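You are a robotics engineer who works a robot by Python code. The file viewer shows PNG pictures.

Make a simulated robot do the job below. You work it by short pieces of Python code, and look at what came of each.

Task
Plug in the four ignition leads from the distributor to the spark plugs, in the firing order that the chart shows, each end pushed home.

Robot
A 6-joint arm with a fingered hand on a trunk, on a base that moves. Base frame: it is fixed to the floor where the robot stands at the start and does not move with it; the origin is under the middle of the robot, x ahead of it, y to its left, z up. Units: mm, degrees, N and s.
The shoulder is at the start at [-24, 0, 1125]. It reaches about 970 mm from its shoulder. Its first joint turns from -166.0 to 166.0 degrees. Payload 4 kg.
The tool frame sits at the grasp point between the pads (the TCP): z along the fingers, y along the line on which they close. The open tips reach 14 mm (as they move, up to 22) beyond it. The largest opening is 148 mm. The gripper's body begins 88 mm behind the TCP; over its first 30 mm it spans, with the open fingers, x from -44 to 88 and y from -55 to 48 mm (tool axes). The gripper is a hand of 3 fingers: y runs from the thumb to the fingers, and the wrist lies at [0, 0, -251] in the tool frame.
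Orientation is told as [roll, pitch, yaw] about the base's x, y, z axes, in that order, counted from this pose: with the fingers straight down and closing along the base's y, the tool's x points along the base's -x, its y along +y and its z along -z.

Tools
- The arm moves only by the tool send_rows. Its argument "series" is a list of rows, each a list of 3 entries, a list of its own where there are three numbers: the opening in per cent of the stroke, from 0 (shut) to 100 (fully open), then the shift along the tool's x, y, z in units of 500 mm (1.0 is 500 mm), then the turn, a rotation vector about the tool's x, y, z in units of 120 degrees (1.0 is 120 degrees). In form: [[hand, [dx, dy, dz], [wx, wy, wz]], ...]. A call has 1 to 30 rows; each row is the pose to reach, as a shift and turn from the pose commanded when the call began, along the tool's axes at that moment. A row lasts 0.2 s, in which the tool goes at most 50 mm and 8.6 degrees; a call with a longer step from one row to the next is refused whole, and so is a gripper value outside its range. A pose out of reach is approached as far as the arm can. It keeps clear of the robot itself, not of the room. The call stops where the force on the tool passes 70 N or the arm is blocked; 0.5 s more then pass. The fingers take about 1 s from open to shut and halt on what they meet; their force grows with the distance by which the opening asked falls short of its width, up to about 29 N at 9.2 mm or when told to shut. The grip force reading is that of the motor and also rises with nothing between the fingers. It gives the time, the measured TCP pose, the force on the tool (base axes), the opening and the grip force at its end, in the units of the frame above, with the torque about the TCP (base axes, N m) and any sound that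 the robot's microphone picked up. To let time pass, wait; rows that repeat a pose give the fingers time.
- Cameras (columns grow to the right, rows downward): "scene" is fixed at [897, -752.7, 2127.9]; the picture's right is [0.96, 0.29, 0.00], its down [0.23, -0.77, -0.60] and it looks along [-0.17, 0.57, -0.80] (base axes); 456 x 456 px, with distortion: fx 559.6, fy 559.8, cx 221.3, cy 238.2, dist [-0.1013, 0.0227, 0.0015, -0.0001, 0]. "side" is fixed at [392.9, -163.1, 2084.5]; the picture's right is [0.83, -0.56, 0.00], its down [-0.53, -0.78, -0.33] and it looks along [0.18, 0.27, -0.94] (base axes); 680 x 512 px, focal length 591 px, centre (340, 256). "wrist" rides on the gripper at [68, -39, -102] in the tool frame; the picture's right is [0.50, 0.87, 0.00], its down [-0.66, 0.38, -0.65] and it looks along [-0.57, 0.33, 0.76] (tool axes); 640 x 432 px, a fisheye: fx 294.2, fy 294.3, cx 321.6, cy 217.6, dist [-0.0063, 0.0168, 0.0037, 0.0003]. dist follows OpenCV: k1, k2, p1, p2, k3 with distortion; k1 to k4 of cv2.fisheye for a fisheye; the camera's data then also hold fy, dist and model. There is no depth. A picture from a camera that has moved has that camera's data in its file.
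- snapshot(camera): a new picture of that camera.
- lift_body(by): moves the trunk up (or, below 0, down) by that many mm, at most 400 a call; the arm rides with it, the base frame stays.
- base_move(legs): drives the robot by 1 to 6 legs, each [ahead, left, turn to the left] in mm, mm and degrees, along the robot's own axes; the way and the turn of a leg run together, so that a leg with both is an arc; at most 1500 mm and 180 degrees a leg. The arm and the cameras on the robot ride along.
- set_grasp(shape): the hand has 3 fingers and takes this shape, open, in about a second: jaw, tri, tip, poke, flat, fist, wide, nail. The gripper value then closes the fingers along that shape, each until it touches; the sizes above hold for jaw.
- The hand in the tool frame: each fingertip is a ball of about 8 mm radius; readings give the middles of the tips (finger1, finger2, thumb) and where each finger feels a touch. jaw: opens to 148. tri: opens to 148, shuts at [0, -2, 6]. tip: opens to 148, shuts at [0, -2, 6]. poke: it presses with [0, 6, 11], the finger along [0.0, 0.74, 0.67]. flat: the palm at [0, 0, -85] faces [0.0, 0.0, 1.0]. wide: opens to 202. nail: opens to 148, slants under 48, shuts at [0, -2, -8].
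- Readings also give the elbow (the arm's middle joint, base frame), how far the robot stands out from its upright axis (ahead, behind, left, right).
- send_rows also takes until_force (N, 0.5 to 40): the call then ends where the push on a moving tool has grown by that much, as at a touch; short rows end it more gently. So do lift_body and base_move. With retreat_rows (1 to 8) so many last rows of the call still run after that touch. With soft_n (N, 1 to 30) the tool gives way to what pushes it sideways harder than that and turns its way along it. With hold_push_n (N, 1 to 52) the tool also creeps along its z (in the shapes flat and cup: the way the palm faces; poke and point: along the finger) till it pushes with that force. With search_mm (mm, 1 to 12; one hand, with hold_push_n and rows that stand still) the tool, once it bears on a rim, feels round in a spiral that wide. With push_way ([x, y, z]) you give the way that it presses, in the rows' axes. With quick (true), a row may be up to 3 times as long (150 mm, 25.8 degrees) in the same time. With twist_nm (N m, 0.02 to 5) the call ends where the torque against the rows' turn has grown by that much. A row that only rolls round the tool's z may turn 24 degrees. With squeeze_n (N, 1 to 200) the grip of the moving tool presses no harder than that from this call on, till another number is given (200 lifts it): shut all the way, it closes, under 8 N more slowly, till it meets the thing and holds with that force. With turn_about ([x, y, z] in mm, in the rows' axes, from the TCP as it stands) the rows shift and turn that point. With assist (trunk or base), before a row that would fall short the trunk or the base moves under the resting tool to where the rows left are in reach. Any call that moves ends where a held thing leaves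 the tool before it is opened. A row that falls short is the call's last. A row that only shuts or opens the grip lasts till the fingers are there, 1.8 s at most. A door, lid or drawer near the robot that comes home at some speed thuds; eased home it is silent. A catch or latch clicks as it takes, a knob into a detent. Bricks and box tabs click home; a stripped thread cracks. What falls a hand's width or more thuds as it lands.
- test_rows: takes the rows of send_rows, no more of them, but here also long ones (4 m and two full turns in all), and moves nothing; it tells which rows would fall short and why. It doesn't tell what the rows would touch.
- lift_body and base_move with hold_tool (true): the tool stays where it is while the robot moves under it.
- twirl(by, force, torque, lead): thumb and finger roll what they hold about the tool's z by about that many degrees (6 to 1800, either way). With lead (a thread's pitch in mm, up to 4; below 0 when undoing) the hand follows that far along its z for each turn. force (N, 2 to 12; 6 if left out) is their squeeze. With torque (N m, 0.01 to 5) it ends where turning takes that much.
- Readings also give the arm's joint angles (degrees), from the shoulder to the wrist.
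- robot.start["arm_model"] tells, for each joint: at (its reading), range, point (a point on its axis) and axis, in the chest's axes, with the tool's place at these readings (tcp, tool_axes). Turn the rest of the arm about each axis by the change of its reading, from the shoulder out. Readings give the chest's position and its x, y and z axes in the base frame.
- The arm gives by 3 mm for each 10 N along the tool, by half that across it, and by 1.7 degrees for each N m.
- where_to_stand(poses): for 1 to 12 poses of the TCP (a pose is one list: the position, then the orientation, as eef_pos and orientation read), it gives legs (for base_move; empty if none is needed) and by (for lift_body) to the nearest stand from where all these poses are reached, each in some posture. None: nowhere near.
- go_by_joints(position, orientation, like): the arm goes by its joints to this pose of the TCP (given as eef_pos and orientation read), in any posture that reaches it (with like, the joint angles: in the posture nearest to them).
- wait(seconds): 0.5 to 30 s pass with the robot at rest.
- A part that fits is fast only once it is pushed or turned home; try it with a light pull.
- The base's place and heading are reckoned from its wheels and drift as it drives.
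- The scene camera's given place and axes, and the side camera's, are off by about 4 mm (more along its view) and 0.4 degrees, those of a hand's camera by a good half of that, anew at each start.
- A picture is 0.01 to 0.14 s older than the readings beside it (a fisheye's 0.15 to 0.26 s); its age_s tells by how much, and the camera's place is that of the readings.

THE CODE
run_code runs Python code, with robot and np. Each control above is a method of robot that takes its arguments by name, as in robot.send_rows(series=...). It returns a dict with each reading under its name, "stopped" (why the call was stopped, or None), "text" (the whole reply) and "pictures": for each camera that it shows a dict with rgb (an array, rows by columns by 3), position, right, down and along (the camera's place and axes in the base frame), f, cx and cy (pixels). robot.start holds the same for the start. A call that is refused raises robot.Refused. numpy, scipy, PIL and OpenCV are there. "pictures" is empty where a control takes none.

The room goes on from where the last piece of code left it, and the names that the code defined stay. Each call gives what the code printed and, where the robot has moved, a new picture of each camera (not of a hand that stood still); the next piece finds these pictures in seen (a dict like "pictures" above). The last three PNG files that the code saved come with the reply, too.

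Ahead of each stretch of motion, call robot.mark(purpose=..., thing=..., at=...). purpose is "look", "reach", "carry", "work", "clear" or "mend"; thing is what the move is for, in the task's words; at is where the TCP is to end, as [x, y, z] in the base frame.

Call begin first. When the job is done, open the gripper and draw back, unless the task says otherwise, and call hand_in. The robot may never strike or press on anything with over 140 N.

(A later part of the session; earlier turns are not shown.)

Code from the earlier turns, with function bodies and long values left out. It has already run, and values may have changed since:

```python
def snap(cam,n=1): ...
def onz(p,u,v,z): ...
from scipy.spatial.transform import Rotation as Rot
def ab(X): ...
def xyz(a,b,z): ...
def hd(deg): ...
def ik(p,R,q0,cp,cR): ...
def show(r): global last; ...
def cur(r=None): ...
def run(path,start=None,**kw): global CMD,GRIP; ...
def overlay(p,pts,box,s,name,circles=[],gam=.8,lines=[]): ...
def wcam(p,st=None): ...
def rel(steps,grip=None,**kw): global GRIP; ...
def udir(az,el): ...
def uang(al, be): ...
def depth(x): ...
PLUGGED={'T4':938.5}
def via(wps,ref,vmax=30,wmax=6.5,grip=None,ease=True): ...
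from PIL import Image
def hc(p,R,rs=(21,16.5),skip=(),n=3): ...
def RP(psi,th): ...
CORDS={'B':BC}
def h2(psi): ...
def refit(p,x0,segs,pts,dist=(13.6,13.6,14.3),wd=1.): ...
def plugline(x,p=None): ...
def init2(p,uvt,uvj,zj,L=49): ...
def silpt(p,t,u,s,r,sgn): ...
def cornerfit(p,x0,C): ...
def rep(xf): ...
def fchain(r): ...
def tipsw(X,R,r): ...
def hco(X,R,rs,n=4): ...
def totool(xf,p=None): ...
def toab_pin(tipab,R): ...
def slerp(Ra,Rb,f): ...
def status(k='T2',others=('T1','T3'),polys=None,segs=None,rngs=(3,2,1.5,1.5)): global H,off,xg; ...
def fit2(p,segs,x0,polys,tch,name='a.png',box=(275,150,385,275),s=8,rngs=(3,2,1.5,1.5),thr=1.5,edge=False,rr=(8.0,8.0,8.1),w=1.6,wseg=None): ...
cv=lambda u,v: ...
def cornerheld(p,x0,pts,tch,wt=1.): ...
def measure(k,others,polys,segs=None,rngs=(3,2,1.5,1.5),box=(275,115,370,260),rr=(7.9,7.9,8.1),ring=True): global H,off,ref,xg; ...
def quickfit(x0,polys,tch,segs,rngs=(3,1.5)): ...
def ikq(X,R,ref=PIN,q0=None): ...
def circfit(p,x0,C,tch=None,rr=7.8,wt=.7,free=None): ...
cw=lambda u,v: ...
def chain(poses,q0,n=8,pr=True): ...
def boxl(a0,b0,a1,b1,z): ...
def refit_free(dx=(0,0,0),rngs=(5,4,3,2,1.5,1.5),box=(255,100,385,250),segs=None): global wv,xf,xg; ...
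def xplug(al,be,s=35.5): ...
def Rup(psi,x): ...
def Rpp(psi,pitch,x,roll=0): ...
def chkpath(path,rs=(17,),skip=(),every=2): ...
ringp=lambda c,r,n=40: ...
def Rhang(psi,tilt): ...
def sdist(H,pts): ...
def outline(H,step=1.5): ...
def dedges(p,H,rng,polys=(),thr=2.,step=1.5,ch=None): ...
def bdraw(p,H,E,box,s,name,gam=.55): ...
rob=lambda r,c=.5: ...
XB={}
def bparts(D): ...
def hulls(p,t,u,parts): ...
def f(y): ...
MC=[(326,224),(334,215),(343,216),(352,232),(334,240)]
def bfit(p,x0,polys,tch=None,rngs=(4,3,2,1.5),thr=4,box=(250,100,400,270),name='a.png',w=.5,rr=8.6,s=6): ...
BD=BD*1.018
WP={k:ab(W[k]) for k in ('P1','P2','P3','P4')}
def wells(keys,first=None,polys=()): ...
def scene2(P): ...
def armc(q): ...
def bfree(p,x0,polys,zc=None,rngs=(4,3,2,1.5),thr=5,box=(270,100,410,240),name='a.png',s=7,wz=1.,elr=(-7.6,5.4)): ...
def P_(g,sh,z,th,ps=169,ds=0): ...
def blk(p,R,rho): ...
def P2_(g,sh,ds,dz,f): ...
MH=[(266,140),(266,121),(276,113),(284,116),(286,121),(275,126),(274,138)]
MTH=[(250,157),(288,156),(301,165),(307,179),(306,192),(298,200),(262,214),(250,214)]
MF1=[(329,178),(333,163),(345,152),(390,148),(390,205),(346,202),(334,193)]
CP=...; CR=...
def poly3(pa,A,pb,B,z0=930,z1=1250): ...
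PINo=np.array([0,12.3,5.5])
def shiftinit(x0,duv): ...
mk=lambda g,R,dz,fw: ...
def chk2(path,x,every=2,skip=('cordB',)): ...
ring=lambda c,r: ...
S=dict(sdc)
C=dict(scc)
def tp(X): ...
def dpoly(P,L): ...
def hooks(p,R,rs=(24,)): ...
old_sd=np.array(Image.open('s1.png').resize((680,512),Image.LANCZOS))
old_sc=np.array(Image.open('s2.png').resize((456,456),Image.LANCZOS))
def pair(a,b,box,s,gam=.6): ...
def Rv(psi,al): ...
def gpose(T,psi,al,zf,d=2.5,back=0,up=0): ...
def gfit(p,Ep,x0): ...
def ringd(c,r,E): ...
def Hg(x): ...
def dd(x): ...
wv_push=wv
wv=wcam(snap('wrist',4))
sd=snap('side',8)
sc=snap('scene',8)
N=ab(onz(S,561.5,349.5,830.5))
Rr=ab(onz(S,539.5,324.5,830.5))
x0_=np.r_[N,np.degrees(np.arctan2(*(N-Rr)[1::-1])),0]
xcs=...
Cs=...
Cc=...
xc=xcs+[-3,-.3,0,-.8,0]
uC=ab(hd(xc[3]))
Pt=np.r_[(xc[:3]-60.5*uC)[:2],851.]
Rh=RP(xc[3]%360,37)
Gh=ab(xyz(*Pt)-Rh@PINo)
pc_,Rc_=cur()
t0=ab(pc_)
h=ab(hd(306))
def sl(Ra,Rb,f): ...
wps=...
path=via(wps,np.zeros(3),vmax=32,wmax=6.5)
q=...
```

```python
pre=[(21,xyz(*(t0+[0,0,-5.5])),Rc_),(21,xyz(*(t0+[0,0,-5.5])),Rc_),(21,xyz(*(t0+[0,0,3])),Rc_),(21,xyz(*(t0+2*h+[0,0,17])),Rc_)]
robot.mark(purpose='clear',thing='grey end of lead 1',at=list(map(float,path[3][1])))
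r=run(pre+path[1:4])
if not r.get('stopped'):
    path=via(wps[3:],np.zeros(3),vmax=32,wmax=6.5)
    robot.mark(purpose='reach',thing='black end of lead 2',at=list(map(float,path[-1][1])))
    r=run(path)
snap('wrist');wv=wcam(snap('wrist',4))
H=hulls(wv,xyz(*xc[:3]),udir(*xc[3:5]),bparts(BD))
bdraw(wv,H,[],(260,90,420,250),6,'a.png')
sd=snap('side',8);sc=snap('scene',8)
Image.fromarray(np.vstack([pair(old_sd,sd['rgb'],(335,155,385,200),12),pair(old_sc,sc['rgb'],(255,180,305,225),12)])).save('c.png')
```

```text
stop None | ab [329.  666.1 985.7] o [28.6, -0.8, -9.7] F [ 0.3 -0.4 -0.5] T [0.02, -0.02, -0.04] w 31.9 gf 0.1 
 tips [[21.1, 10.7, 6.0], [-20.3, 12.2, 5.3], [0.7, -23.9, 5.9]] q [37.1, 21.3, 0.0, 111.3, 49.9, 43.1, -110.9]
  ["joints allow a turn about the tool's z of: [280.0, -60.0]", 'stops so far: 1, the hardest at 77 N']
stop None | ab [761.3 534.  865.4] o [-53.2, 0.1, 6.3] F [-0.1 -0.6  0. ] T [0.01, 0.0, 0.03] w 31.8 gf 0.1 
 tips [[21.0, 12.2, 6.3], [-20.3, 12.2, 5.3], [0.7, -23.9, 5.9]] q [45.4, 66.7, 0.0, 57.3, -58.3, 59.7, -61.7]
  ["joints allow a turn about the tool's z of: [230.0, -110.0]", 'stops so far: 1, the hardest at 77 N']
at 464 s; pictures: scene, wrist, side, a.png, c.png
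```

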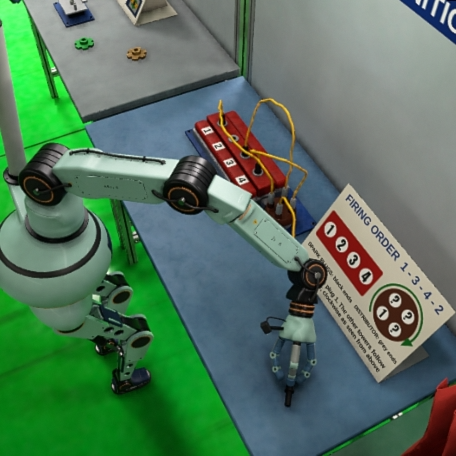

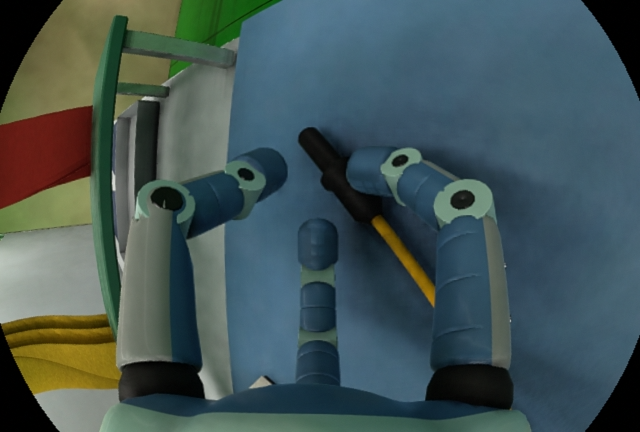

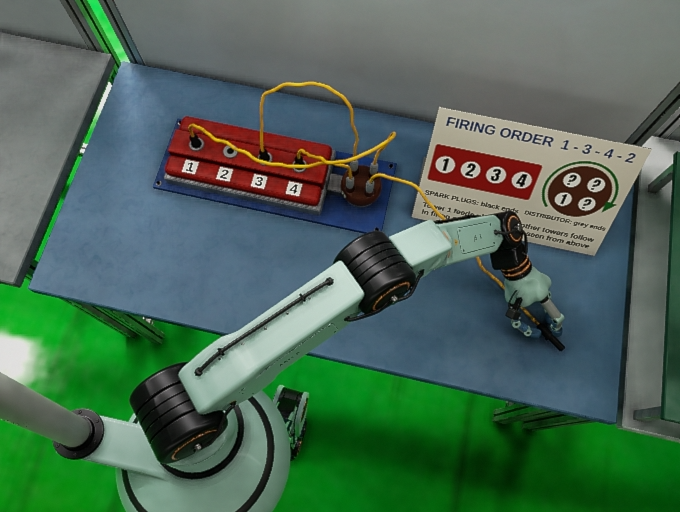

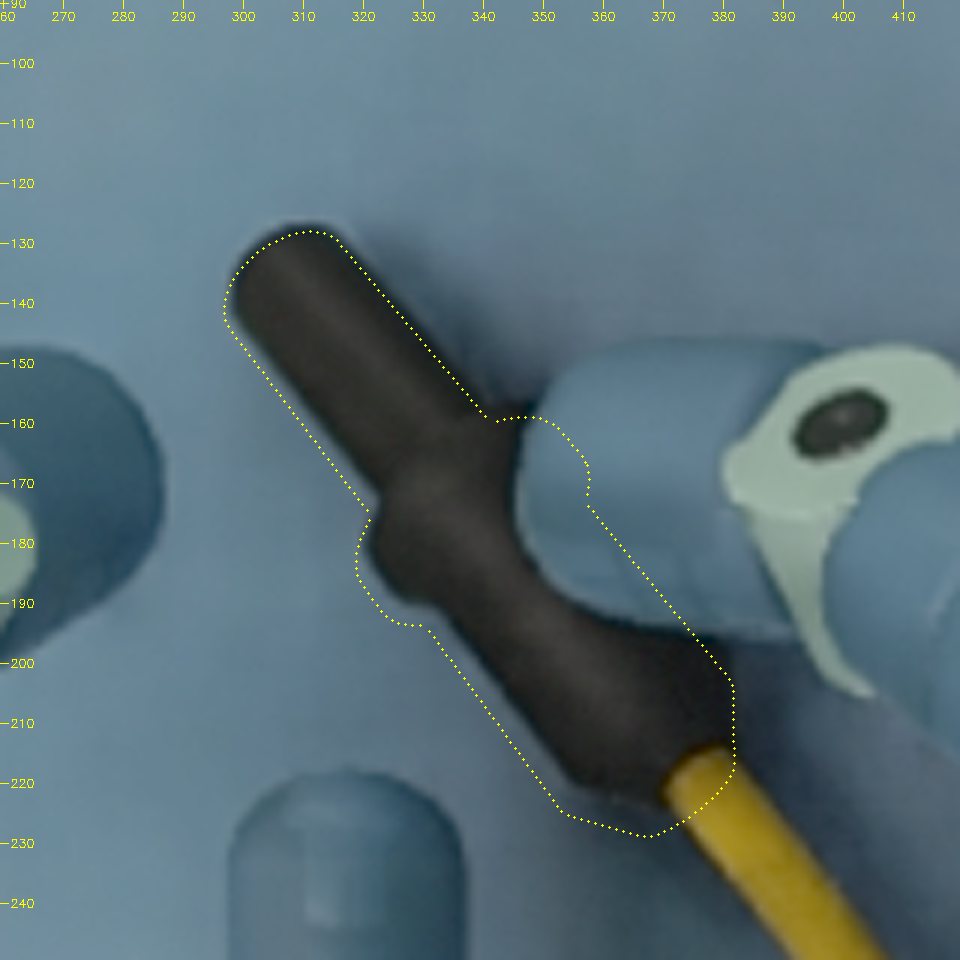

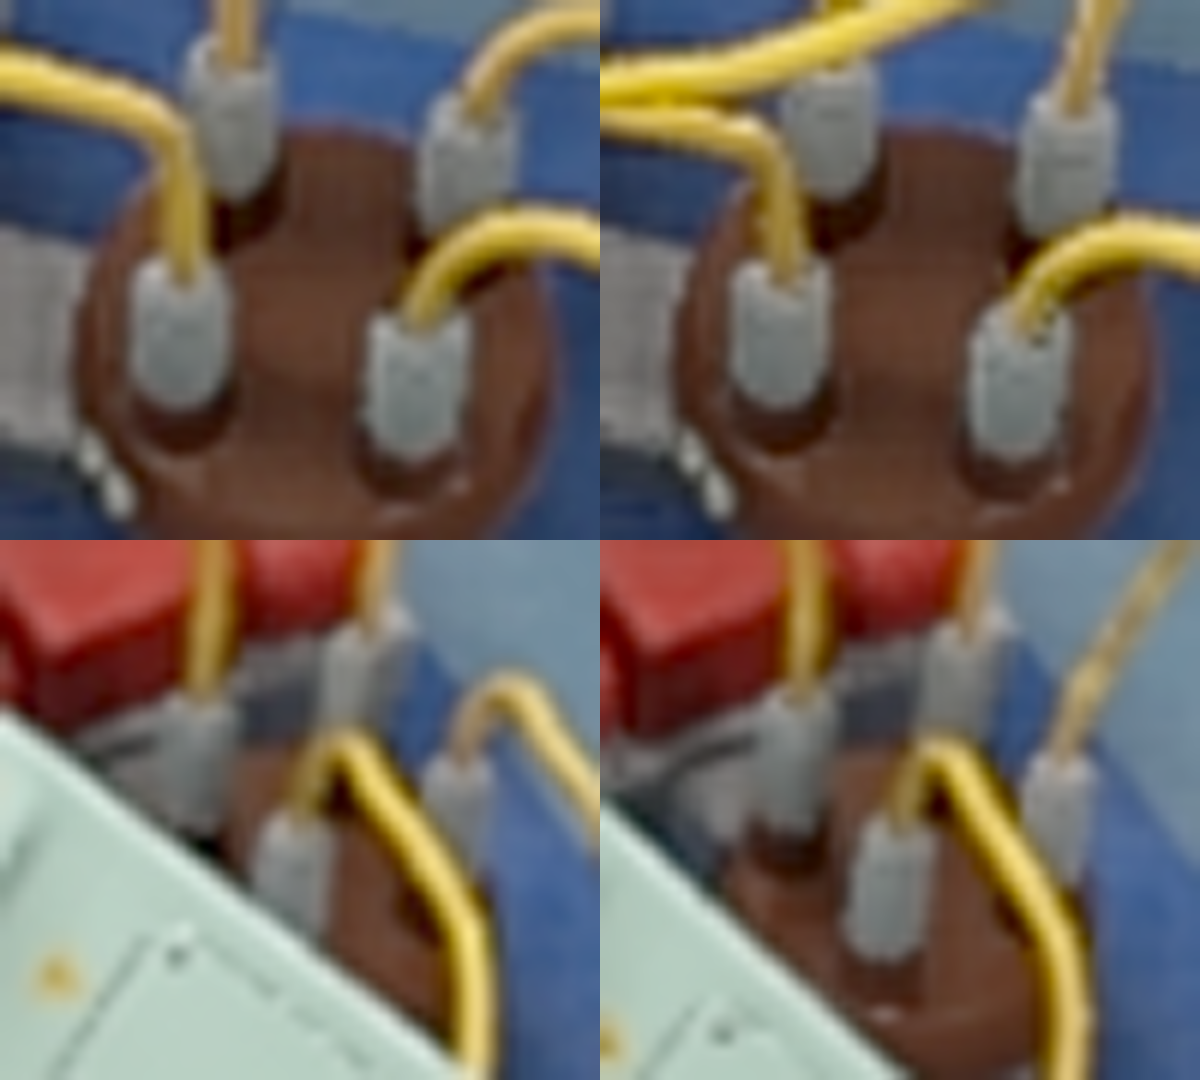

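```python
F1m=[(343,172),(347,156),(360,144),(425,143),(470,175),(470,240),(410,240),(395,199),(368,196),(348,189)]
Cm=[(367,221),(381,210),(410,245),(385,250)]
for zc in (None,830):
    xc1=bfree(wv,xc,[F1m,Cm],zc=zc,box=(270,100,410,240),name='a.png',s=6,rngs=(5,4,3,2,1.5))
sd=snap('side',6);sc=snap('scene',6);S['rgb']=sd['rgb'];C['rgb']=sc['rgb']
L3=lambda k:np.array([xyz(*p) for p in CORDS[k]])
overlay(S,[],(165,70,420,220),5,'c.png',lines=[L3(k) for k in 'ABD'])
overlay(C,[],(195,85,325,235),7,'d.png',lines=[L3(k) for k in 'ABD'])
W2=WP['P2'];xh=np.array([.5,-23,57,27.5,0]);PCh=xh[:3]-58*uang(*xh[3:5])
for psi in (110,120,130,140,150,160):
    R=Rpp(psi,90,xh);q=np.array([-20,30,0,80,-20,80,140.]);print('psi',psi)
    for z in (1140,1060,1010,969,926):
        p=xyz(W2[0],W2[1],z)-R@PCh;q,e=ik(p,R,q,CP,CR)
        print('  ',z,q.round(),round(e),[(k,round(d)) for k,d,w in hc(p,R,rs=(15,23),skip=('cordC',),n=3)],{k:v for k,v in hooks(p,R,rs=(15,23)).items() if k=='A'},armc(q))
```

```text
tip [811.  500.4 827.7 -36.4   0.5] collar [782.  521.7 827.4] s58 [764.3 534.8 827.2] res 0.1 152
tip [809.9 500.6 828.5 -35.7  -0.5] collar [780.7 521.6 828.9] s58 [762.8 534.4 829.1] res 0.1 151
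psi 110
   1140 [-14.  47.   0.  32.  -5. 115. 172.] 26 [('cordD', 76), ('wall', 77), ('cordA', 88)] {} ('wall', 112)
   1060 [-13.  56.   0.  27.  -5. 115. 172.] 8 [('cordA', 21), ('cordD', 41), ('wall', 77)] {'A': (124, 148, 17)} ('wall', 84)
   1010 [-13.  61.   0.  27.  -5. 113. 172.] 7 [('cordA', 8), ('cordD', 35), ('wall', 77)] {'A': (80, 122, 4)} ('wall', 74)
   969 [-13.  61.   0.  33.  -4. 106. 172.] 8 [('cordA', 3), ('cordD', 32), ('ridge', 49)] {'A': (50, 110, -1)} ('wall', 74)
   926 [-13.  63.   0.  35.  -4. 101. 172.] 9 [('ridge', 6), ('cover', 13), ('cordA', 19)] {'A': (31, 106, 15)} ('wall', 74)
psi 120
   1140 [-16.  48.   0.  32. -10. 115. 164.] 22 [('cordD', 76), ('wall', 86), ('cordA', 86)] {} ('wall', 117)
   1060 [-15.  57.   0.  27.  -9. 115. 165.] 2 [('cordA', 19), ('cordD', 43), ('wall', 86)] {'A': (121, 146, 15)} ('wall', 89)
   1010 [-15.  58.   0.  33.  -9. 108. 166.] 0 [('cordA', 3), ('cordD', 39), ('bootP1', 75)] {'A': (77, 119, -1)} ('wall', 86)
   969 [-15.  59.   0.  37.  -9. 103. 166.] 0 [('cordA', 2), ('cordD', 37), ('ridge', 49)] {'A': (45, 105, -2)} ('wall', 86)
   926 [-15.  62.   0.  39.  -8.  98. 167.] 0 [('ridge', 6), ('cover', 13), ('cordA', 18)] {'A': (23, 98, 14)} ('cordA', 81)
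psi 130
   1140 [-17.  48.   0.  31. -14. 115. 155.] 17 [('cordD', 77), ('cordA', 86), ('wall', 98)] {} ('wall', 122)
   1060 [-17.  55.   0.  31. -13. 112. 156.] 0 [('cordA', 17), ('cordD', 47), ('wall', 98)] {'A': (118, 143, 13)} ('wall', 98)
   1010 [-17.  55.   0.  38. -13. 105. 158.] 0 [('cordA', -1), ('cordD', 45), ('bootP1', 72)] {'A': (74, 114, -5)} ('wall', 98)
   969 [-17.  57.   0.  42. -12. 100. 159.] 0 [('cordA', 2), ('cordD', 43), ('bootP1', 46)] {'A': (40, 98, -2)} ('wall', 98)
   926 [-16.  60.   0.  44. -12.  95. 160.] 0 [('ridge', 6), ('cover', 13), ('cordA', 14)] {'A': (15, 89, 10)} ('cordA', 86)
psi 140
   1140 [-19.  48.   0.  31. -18. 115. 145.] 10 [('cordD', 78), ('cordA', 85), ('wall', 108)] {} ('wall', 126)
   1060 [-19.  51.   0.  38. -17. 107. 148.] 0 [('cordA', 17), ('cordD', 54), ('wall', 108)] {'A': (114, 140, 13)} ('wall', 113)
   1010 [-18.  52.   0.  44. -16. 100. 150.] 0 [('cordA', -3), ('cordD', 51), ('bootP1', 69)] {'A': (70, 108, -7)} ('wall', 113)
   969 [-18.  54.   0.  47. -16.  95. 152.] 0 [('cordA', -1), ('bootP1', 40), ('cordD', 49)] {'A': (35, 91, -5)} ('wall', 113)
   926 [-18.  57.   0.  49. -16.  91. 153.] 0 [('ridge', 6), ('cordA', 9), ('cover', 13)] {'A': (6, 79, 7)} ('cordA', 91)
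psi 150
   1140 [-20.  49.   0.  30. -21. 115. 136.] 0 [('cordD', 79), ('cordA', 84), ('wall', 114)] {} ('wall', 131)
   1060 [-20.  47.   0.  46. -20. 101. 141.] 0 [('cordA', 17), ('cordD', 59), ('bootP1', 111)] {'A': (110, 135, 13)} ('wall', 130)
   1010 [-20.  49.   0.  51. -20.  95. 143.] 0 [('cordA', -6), ('cordD', 56), ('bootP1', 65)] {'A': (66, 102, -10)} ('wall', 130)
   969 [-20.  51.   0.  53. -19.  90. 145.] 0 [('cordA', -2), ('bootP1', 35), ('ridge', 49)] {'A': (30, 83, -6)} ('cordA', 129)
   926 [-20.  54.   0.  55. -20.  86. 146.] 0 [('cordA', -1), ('ridge', 6), ('cover', 13)] {'A': (-1, 69, 3)} ('cordA', 96)
psi 160
   1140 [-22.  43.   0.  40. -24. 107. 130.] 0 [('cordD', 81), ('cordA', 82), ('wall', 123)] {} ('wall', 150)
   1060 [-21.  44.   0.  53. -23.  95. 134.] 0 [('cordA', 17), ('cordD', 64), ('bootP1', 110)] {'A': (107, 130, 13)} ('wall', 150)
   1010 [-21.  46.   0.  57. -23.  89. 137.] 0 [('cordA', -7), ('cordD', 61), ('bootP1', 63)] {'A': (63, 95, -11)} ('wall', 150)
   969 [-21.  48.   0.  60. -23.  85. 138.] 0 [('cordA', -4), ('bootP1', 30), ('ridge', 49)] {'A': (26, 74, -9)} ('cordA', 132)
   926 [-21.  51.   0.  61. -23.  81. 140.] 0 [('cordA', -8), ('ridge', 6), ('bootP1', 6)] {'A': (3, 58, 3)} ('cordA', 98)
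at 464 s; pictures: a.png, c.png, d.png
```

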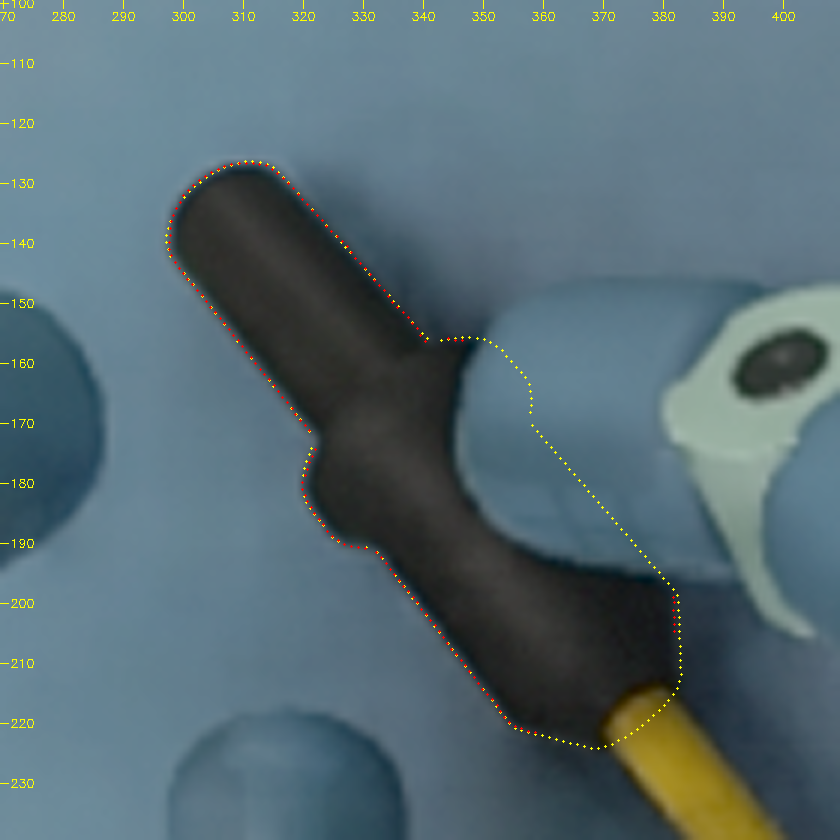

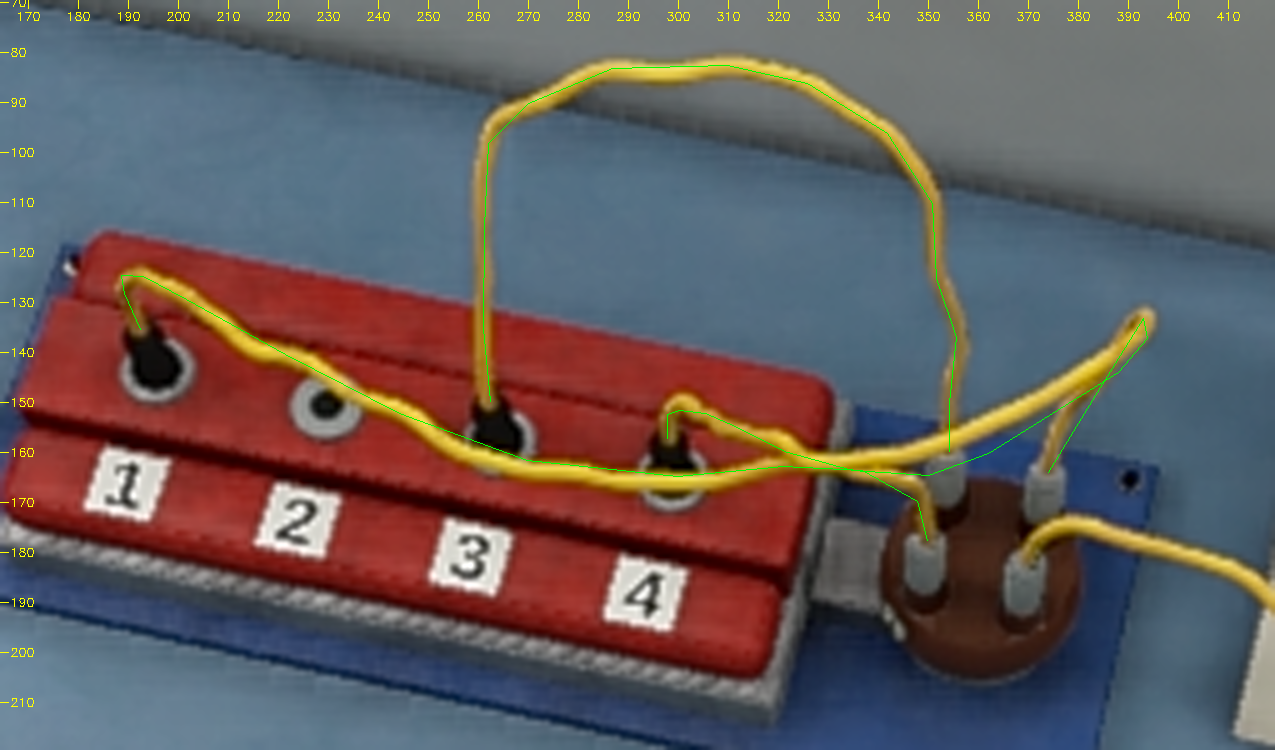

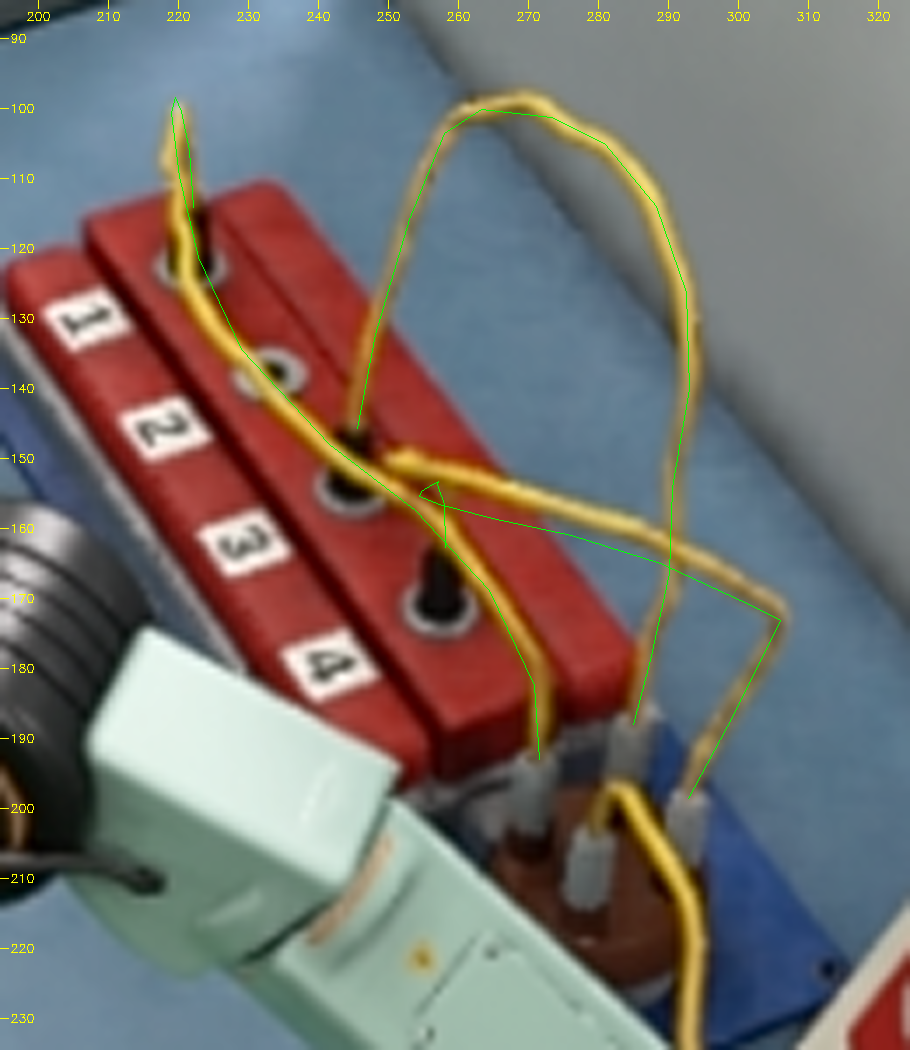

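```python
xc1=np.array([810.6,500.5,831,-36.3,0]);uC=ab(hd(xc1[3]));Pt=np.r_[(xc1[:3]-60.5*uC)[:2],836.]
Rg=RP(xc1[3]%360,37)
path=via([(Pt,Rg,22)],PINo,vmax=9,ease=False)+[(22,xyz(*(Pt-[0,0,d]))-Rg@PINo,Rg) for d in (3.5,6.5,8.5,10.5,12.5)]
robot.mark(purpose='reach',thing='black end of lead 2',at=list(map(float,xyz(*(Pt-[0,0,9]))-Rg@PINo)))
r=run(path,until_force=2.5)
snap('wrist');wv=wcam(snap('wrist',3))
pc_,Rc_=cur();print([ab(pc_+Rc_@np.array(t)).round(1) for t in last['fingertips']])
F2m=[(230,150),(270,145),(283,152),(289,170),(284,186),(250,205)];THm=[(296,240),(300,224),(312,217),(328,217),(338,228),(341,250),(296,260)]
Cm=[(336,224),(352,212),(380,250),(355,256)]
xc2=bfree(wv,xc1,[F1m,F2m,THm,Cm],zc=None,box=(250,100,400,250),name='a.png',s=6,rngs=(6,4,3,2,1.5))
xt=totool(xc2);print(xt);depth(xt)
```

```text
stop stopped in row 7: the force on the tool changed by as much as was asked; the commanded pose now lies on the row's line, as far along as the tool got | ab [765.  536.5 840.4] o [-52.6, 0.1, 6.8] F [-0.7  0.7  2.1] T [0.03, 0.01, -0.02] w 31.0 gf 0.1 
 tips [[20.8, 10.4, 5.7], [-21.7, 10.9, 5.7], [0.7, -23.9, 5.9]] q [45.5, 69.8, 0.0, 54.7, -58.3, 58.8, -61.7]
  ['touch: [[23.1, 18.4, 11.2], [-24.7, 18.0, 10.3], -]', "joints allow a turn about the tool's z of: [230.0, -110.0]", 'stops so far: 1, the hardest at 77 N', "stopped in row 7: the force on the tool changed by as much as was asked; the commanded pose now lies on the row's line, as far along as the tool got"]
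[array([751.2, 520.8, 828.7]), array([776.1, 555.2, 828.2]), array([780.1, 524.6, 855.8])]
tip [809.  502.  831.1 -36.1   0. ] collar [779.9 523.2 831.1] s58 [762.1 536.2 831.1] res 0.09 152
[  1.7 -26.5  50.   37.4  -0.2]
f1 s 57.7 above axis -2.4 side 18.9
f2 s 57.8 above axis -2.8 side -23.6
th s 36.6 above axis 24.7 side -1.2
at 467 s; pictures: scene, wrist, side, a.png
```

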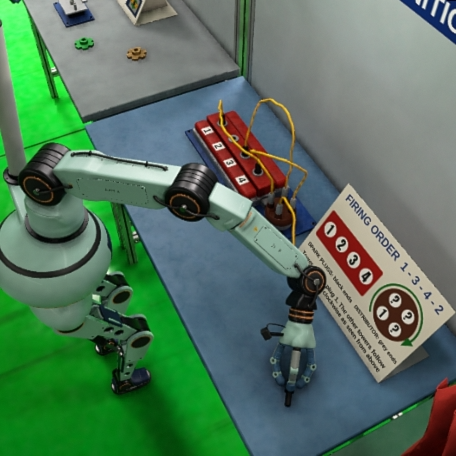

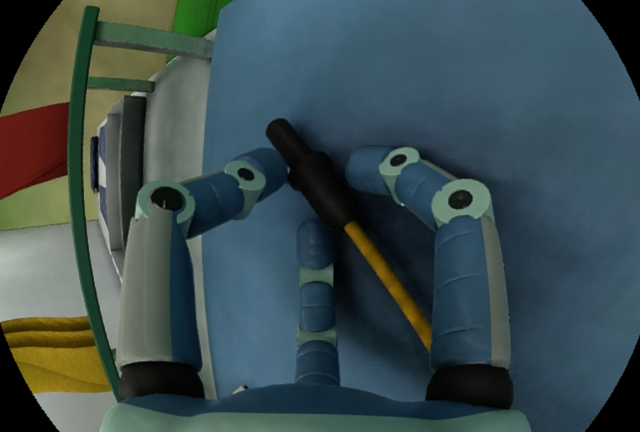

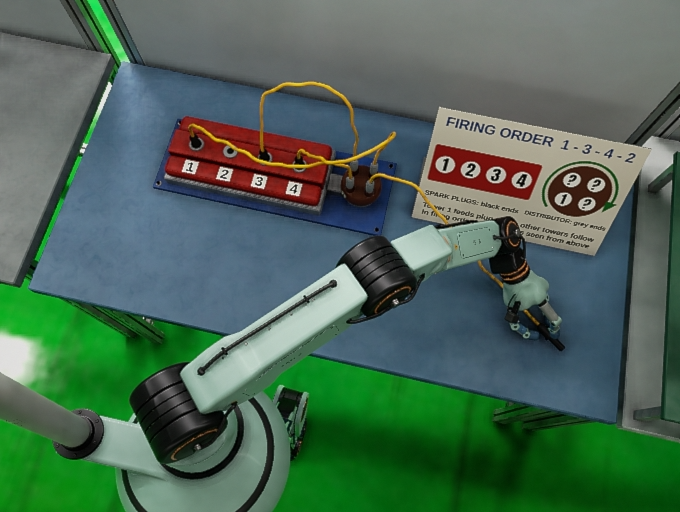

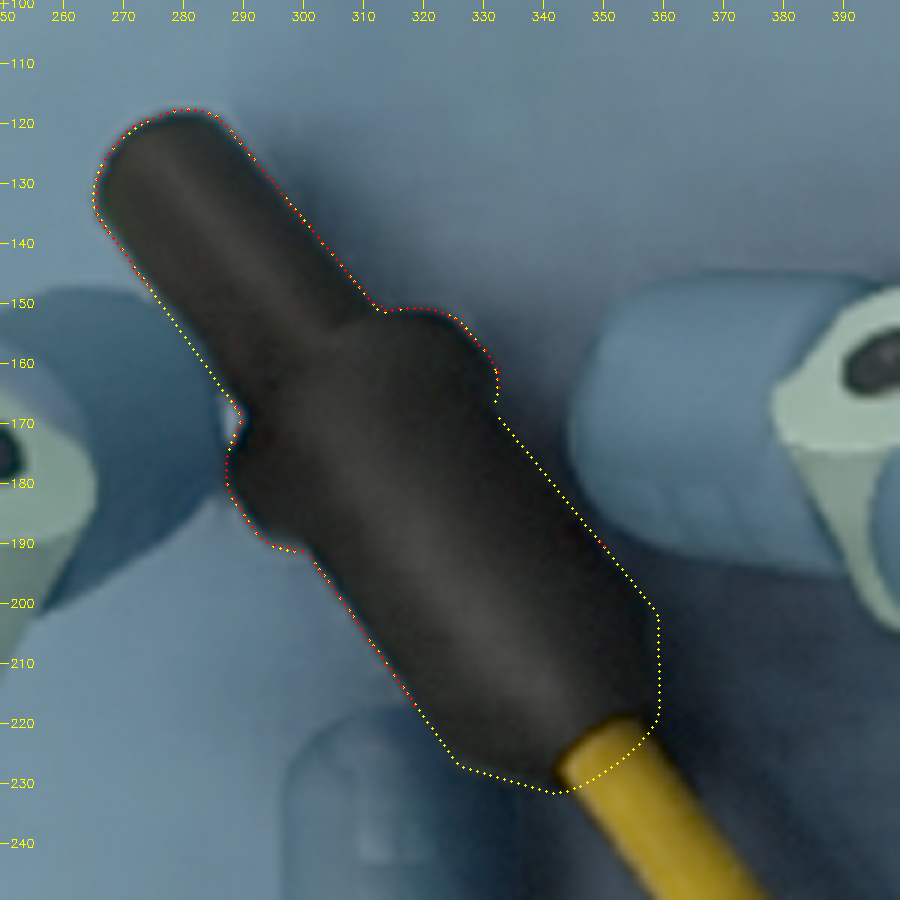

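```python
uC=ab(hd(323.8));nC=np.array([-uC[1],uC[0],0])
robot.mark(purpose='reach',thing='black end of lead 2',at=list(map(float,pc_+xyz(*(-.8*uC-nC-[0,0,1.8])))))
r=rel([-.6*uC-.7*nC-[0,0,.6],-.8*uC-nC-[0,0,1.4],-.8*uC-nC-[0,0,2.1],-.8*uC-nC-[0,0,2.2],-.8*uC-nC-[0,0,2.2]],grip=[19.5,16.5,13,5,5],squeeze_n=9)
snap('wrist');wv=wcam(snap('wrist',3))
xg=bfit(wv,[0,-27,53,35,0],[MTH,MF1,MC,MH],rngs=(6,4,3,2,1.5));depth(xg)
```

```text
stop None | ab [763.5 534.9 838.4] o [-52.7, 0.1, 6.8] F [-0.5  0.8  0.2] T [-0.04, 0.01, 0.0] w 25.1 gf 8.9 
 tips [[14.6, 7.0, 4.8], [-14.7, 6.6, 3.7], [0.7, -13.4, 3.6]] q [45.5, 69.8, 0.0, 55.2, -58.5, 58.6, -61.1]
  ['touch: [[8.8, 6.2, 4.1], [-8.6, 6.3, 3.7], [0.7, -9.6, 7.0]]', "joints allow a turn about the tool's z of: [230.0, -110.0]", 'stops so far: 1, the hardest at 77 N']
tool [  0.  -26.3  52.2  32.2  -1.3] res 0.13 119 
table tip [809.7 500.8 827.7] tilt a,b deg [ 46.7 -32.8]
f1 s 58.1 above axis -2.9 side 13.3
f2 s 58.2 above axis -2.0 side -16.0
th s 48.0 above axis 15.0 side -0.4
at 468 s; pictures: scene, wrist, side, a.png
```

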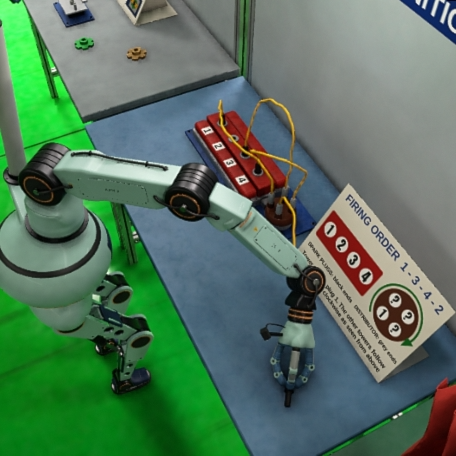

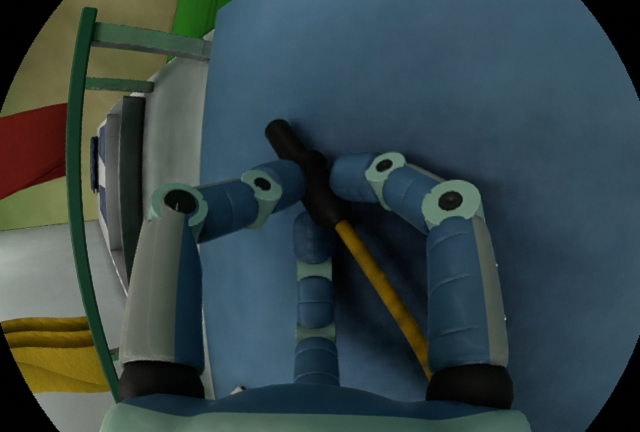

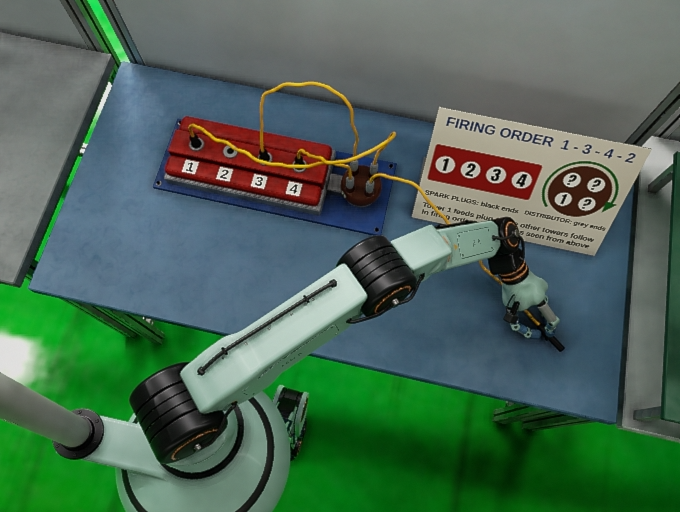

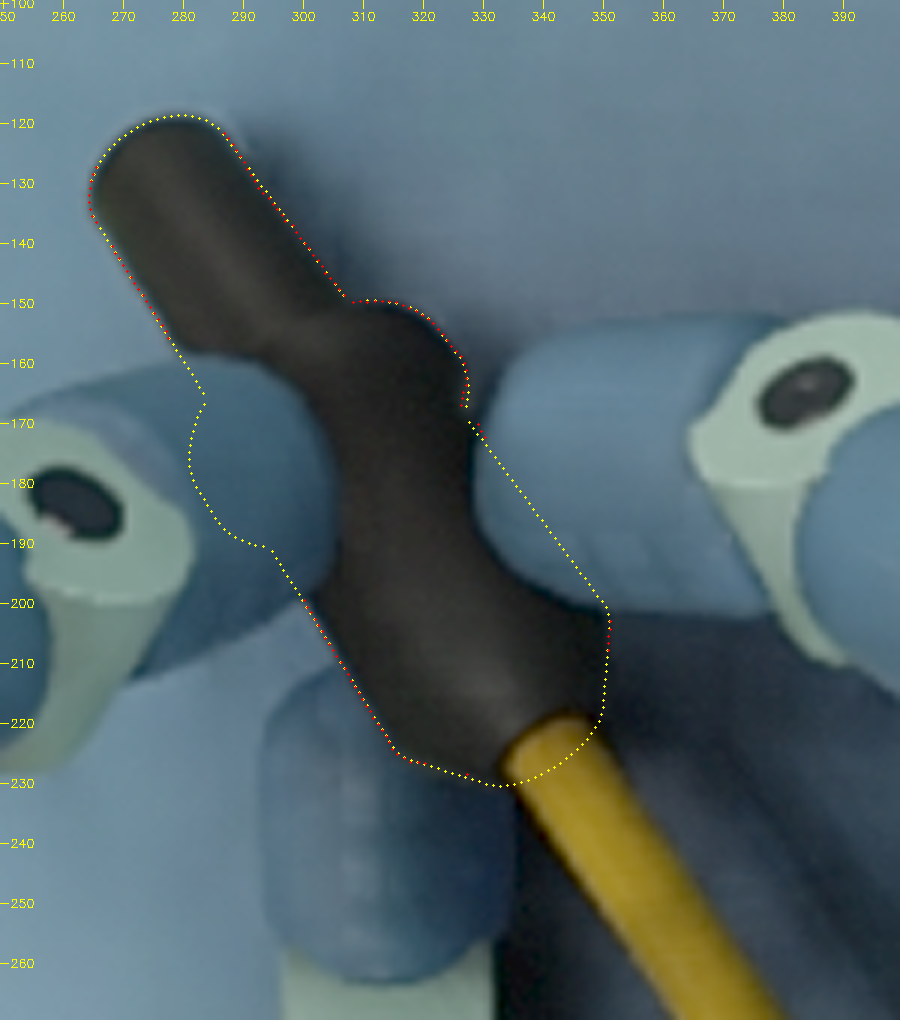

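```python
CORDS['B']=np.array([(169,762,938),(172,759,968),(181,750,992),(195,742,1012),(213,728,1035),(238,708,1062),(268,696,1098),(298,690,1125),(320,698,1133),(340,716,1130),(358,740,1120),(366,770,1092),(362,790,1067),(348,788,1000),(334,784,938)],float)
pc_,Rc_=cur();xh=xg.copy();xh[3]=29;xh[4]=0;PC=xg[:3]-58*uang(*xg[3:5]);c0=ab(pc_+Rc_@PC);print(c0)
wpsC=[(c0+[-3,2,24],Rpp(323,11,xh)),((718,540,928),Rpp(305,45,xh)),((600,540,1012),Rpp(272,78,xh)),((440,555,1070),Rpp(235,88,xh)),((270,580,1110),Rpp(200,90,xh)),((115,630,1133),Rpp(173,90,xh)),((30,712,1136),Rpp(157,88,xh)),((16,768,1105),Rpp(143,88,xh))]
path=via(wpsC,PC,vmax=34,wmax=7)
chk2(path,xh,every=2,skip=('cordC',))
T2t=np.array([334,740,938.]);print([round(np.linalg.norm(ab(p+R@PC)-T2t)) for g,p,R in path[::3]])
```

```text
[762.4 534.  832.9]
0 [762. 536. 851.] [ 46.  68.   0.  56. -57.  58. -63.] 2 0.0 [('table', 14), ('sign', 110)] plug table 12 arm ('cordC', 77)
2 [753. 538. 888.] [ 48.  63.   0.  55. -40.  60. -73.] 8 0.0 [('table', 51), ('sign', 146)] plug table 39 arm ('cordC', 149)
4 [739. 538. 910.] [ 52.  60.   0.  52. -25.  64. -80.] 8 0.0 [('table', 74), ('sign', 163)] plug table 52 arm ('sign', 194)
6 [721. 538. 932.] [ 55.  57.   0.  51. -11.  68. -85.] 7 0.0 [('table', 97), ('sign', 181)] plug table 65 arm ('sign', 239)
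8 [696. 537. 956.] [ 58.  50.   0.  60.  -1.  65. -82.] 5 0.0 [('table', 122), ('sign', 204)] plug table 84 arm ('sign', 286)
10 [662. 536. 980.] [ 60.  42.   0.  72.  10.  59. -80.] 6 0.0 [('table', 147), ('sign', 225)] plug table 104 arm ('cordB', 311)
12 [ 621.  535. 1004.] [ 62.  34.   0.  85.  22.  54. -80.] 7 0.0 [('table', 168), ('sign', 240)] plug table 124 arm ('cordB', 328)
14 [ 575.  535. 1025.] [ 61.  24.   0.  99.  31.  46. -75.] 7 0.0 [('table', 188), ('sign', 251)] plug table 144 arm ('cordB', 321)
16 [ 518.  540. 1046.] [ 57.  13.   0. 112.  34.  36. -62.] 7 0.0 [('cordB', 202), ('table', 208)] plug table 165 arm ('cordB', 284)
18 [ 457.  548. 1065.] [ 49.   3.   0. 123.  29.  26. -39.] 14 0.0 [('cordB', 153), ('cordA', 221)] plug table 184 arm ('cordB', 253)
20 [ 394.  555. 1082.] [ 36.  -5.   0. 129.  -1.  23.  11.] 29 0.0 [('cordB', 110), ('cordA', 173)] plug cordB 162 arm ('cordB', 234)
22 [ 331.  564. 1097.] [ 20.  -8.   0. 129. -28.  32.  59.] 21 0.0 [('cordB', 81), ('cordA', 138)] plug cordB 125 arm ('cordB', 229)
24 [ 268.  576. 1110.] [  5.  -7.   0. 125. -36.  47.  89.] 13 0.0 [('cordB', 80), ('cordA', 116)] plug cordB 108 arm ('cordB', 244)
26 [ 206.  592. 1121.] [ -7.  -2.   0. 117. -35.  61. 106.] 8 0.0 [('cordA', 93), ('cordB', 95)] plug cordA 85 arm ('cordA', 247)
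28 [ 145.  613. 1130.] [-15.   5.   0. 107. -31.  73. 119.] 6 0.0 [('cordA', 75), ('cordB', 125)] plug cordA 56 arm ('cordA', 249)
30 [  87.  643. 1135.] [-19.  14.   0.  93. -27.  83. 128.] 7 0.0 [('cordA', 61), ('cordD', 114)] plug cordA 34 arm ('cordD', 252)
32 [  40.  688. 1136.] [-21.  25.   0.  75. -23.  92. 134.] 10 0.0 [('cordA', 55), ('cordD', 93)] plug cordA 14 arm ('wall', 227)
34 [  15.  743. 1126.] [-20.  40.   0.  50. -20. 104. 140.] 13 0.0 [('cordA', 60), ('cordD', 71)] plug cordA 26 arm ('wall', 152)
36 [  11.  770. 1106.] [-18.  51.   0.  32. -18. 112. 143.] 7 0.0 [('cordA', 55), ('cordD', 61)] plug cordA 46 arm ('wall', 113)
rows 37 max joint step 28.5
[483, 459, 433, 398, 354, 306, 258, 234, 243, 279, 325, 364, 360]
at 468 s; pictures: none, as the robot has not moved
```

```python
wpsC=[(c0+[-3,2,24],Rpp(323,11,xh)),((718,540,928),Rpp(305,43,xh)),((600,545,1010),Rpp(274,66,xh)),((440,560,1070),Rpp(237,70,xh)),((270,583,1110),Rpp(202,79,xh)),((115,632,1134),Rpp(175,88,xh)),((32,712,1138),Rpp(160,88,xh)),((17,767,1100),Rpp(149,88,xh))]
path=via(wpsC,PC,vmax=34,wmax=7)
chk2(path,xh,every=3,skip=('cordC',))
robot.mark(purpose='carry',thing='black end of lead 2',at=list(map(float,path[-1][1])))
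n1=17
r=run(path[:n1],squeeze_n=9)
if not r.get('stopped') and last['gripper_force']>6 and last['gripper_width']>17:
    r=run(path[n1:],start=CMD)
snap('wrist');wv=wcam(snap('wrist',3))
xg=bfit(wv,xg,[MTH,MF1,MC,MH],rngs=(6,4,3,2,1.5));depth(xg)
Image.fromarray(wv['rgb']).resize((1280,864),Image.LANCZOS).save('w.png')
```

```text
0 [762. 536. 852.] [ 46.  68.   0.  56. -56.  58. -63.] 2 0.0 [('table', 14), ('sign', 110)] plug table 12 arm ('cordC', 77)
3 [746. 538. 901.] [ 50.  61.   0.  53. -32.  62. -77.] 8 0.0 [('table', 64), ('sign', 155)] plug table 47 arm ('sign', 173)
6 [717. 538. 936.] [ 55.  57.   0.  52. -11.  68. -83.] 6 0.0 [('table', 102), ('sign', 183)] plug table 70 arm ('sign', 238)
9 [660. 539. 981.] [ 57.  44.   0.  68.   2.  64. -73.] 6 0.0 [('table', 147), ('sign', 219)] plug table 107 arm ('cordB', 288)
12 [ 585.  541. 1021.] [ 57.  30.   0.  87.  13.  57. -62.] 6 0.0 [('table', 187), ('sign', 244)] plug table 143 arm ('cordB', 296)
15 [ 496.  549. 1055.] [ 50.  16.   0. 102.  12.  50. -35.] 10 0.0 [('cordB', 176), ('table', 220)] plug table 176 arm ('cordB', 249)
18 [ 402.  559. 1082.] [ 39.   4.   0. 114.   5.  46.   0.] 13 0.0 [('cordB', 106), ('cordA', 182)] plug cordB 163 arm ('cordB', 217)
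21 [ 306.  572. 1104.] [ 21.  -4.   0. 120. -11.  46.  48.] 17 0.0 [('cordB', 67), ('cordA', 131)] plug cordB 113 arm ('cordB', 222)
24 [ 211.  593. 1121.] [ -1.  -3.   0. 116. -25.  58.  91.] 13 0.0 [('cordB', 90), ('cordA', 92)] plug cordA 86 arm ('cordD', 256)
27 [ 119.  626. 1134.] [-16.   8.   0. 101. -28.  75. 120.] 8 0.0 [('cordA', 70), ('cordD', 127)] plug cordA 46 arm ('cordD', 255)
30 [  42.  688. 1138.] [-21.  24.   0.  76. -24.  90. 132.] 10 0.0 [('cordA', 57), ('cordD', 93)] plug cordA 16 arm ('wall', 233)
33 [  12.  760. 1109.] [-19.  44.   0.  44. -20. 105. 138.] 8 0.0 [('cordA', 52), ('cordD', 63)] plug cordA 37 arm ('wall', 136)
34 [  12.  769. 1101.] [-19.  47.   0.  40. -20. 107. 139.] 5 0.0 [('cordA', 50), ('cordD', 60)] plug cordA 45 arm ('wall', 125)
rows 35 max joint step 16.6
stop None | ab [ 465.8  553.2 1063.8] o [9.0, -0.3, -74.3] F [ 0.6  0.1 -0.7] T [0.02, 0.01, -0.02] w 24.1 gf 8.6 
 tips [[14.7, 8.0, 4.7], [-14.7, 6.6, 3.7], [0.7, -13.4, 3.6]] q [47.1, 11.7, 0.0, 106.8, 10.8, 48.3, -24.6]
  ['touch: [[8.3, 7.2, 3.7], [-9.8, 7.7, 4.3], [0.3, -8.6, 7.0]]', "joints allow a turn about the tool's z of: [190.0, -140.0]", 'stops so far: 1, the hardest at 77 N']
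stop None | ab [  10.7  770.  1098.4] o [27.3, 0.4, -167.8] F [ 0.4 -0.3 -0.5] T [0.0, 0.04, 0.0] w 24.3 gf 9.3 
 tips [[14.7, 8.0, 4.7], [-14.7, 6.6, 3.7], [0.2, -15.0, 3.8]] q [-19.0, 47.7, 0.0, 39.4, -20.3, 106.6, 139.1]
  ['touch: [[8.5, 6.3, 4.2], [-8.4, 7.0, 4.3], [0.0, -8.2, 7.7]]', "joints allow a turn about the tool's z of: [30.0, -310.0]", 'stops so far: 1, the hardest at 77 N']
tool [ -0.7 -24.3  53.5  31.1  -1.7] res 0.1 123 
table tip [  13.   768.3 1039.7] tilt a,b deg [-3.9  0.8]
f1 s 58.9 above axis -2.5 side 13.6
f2 s 58.2 above axis -0.8 side -15.8
th s 47.4 above axis 17.6 side -0.6
at 476 s; pictures: scene, wrist, side, a.png, w.png
```

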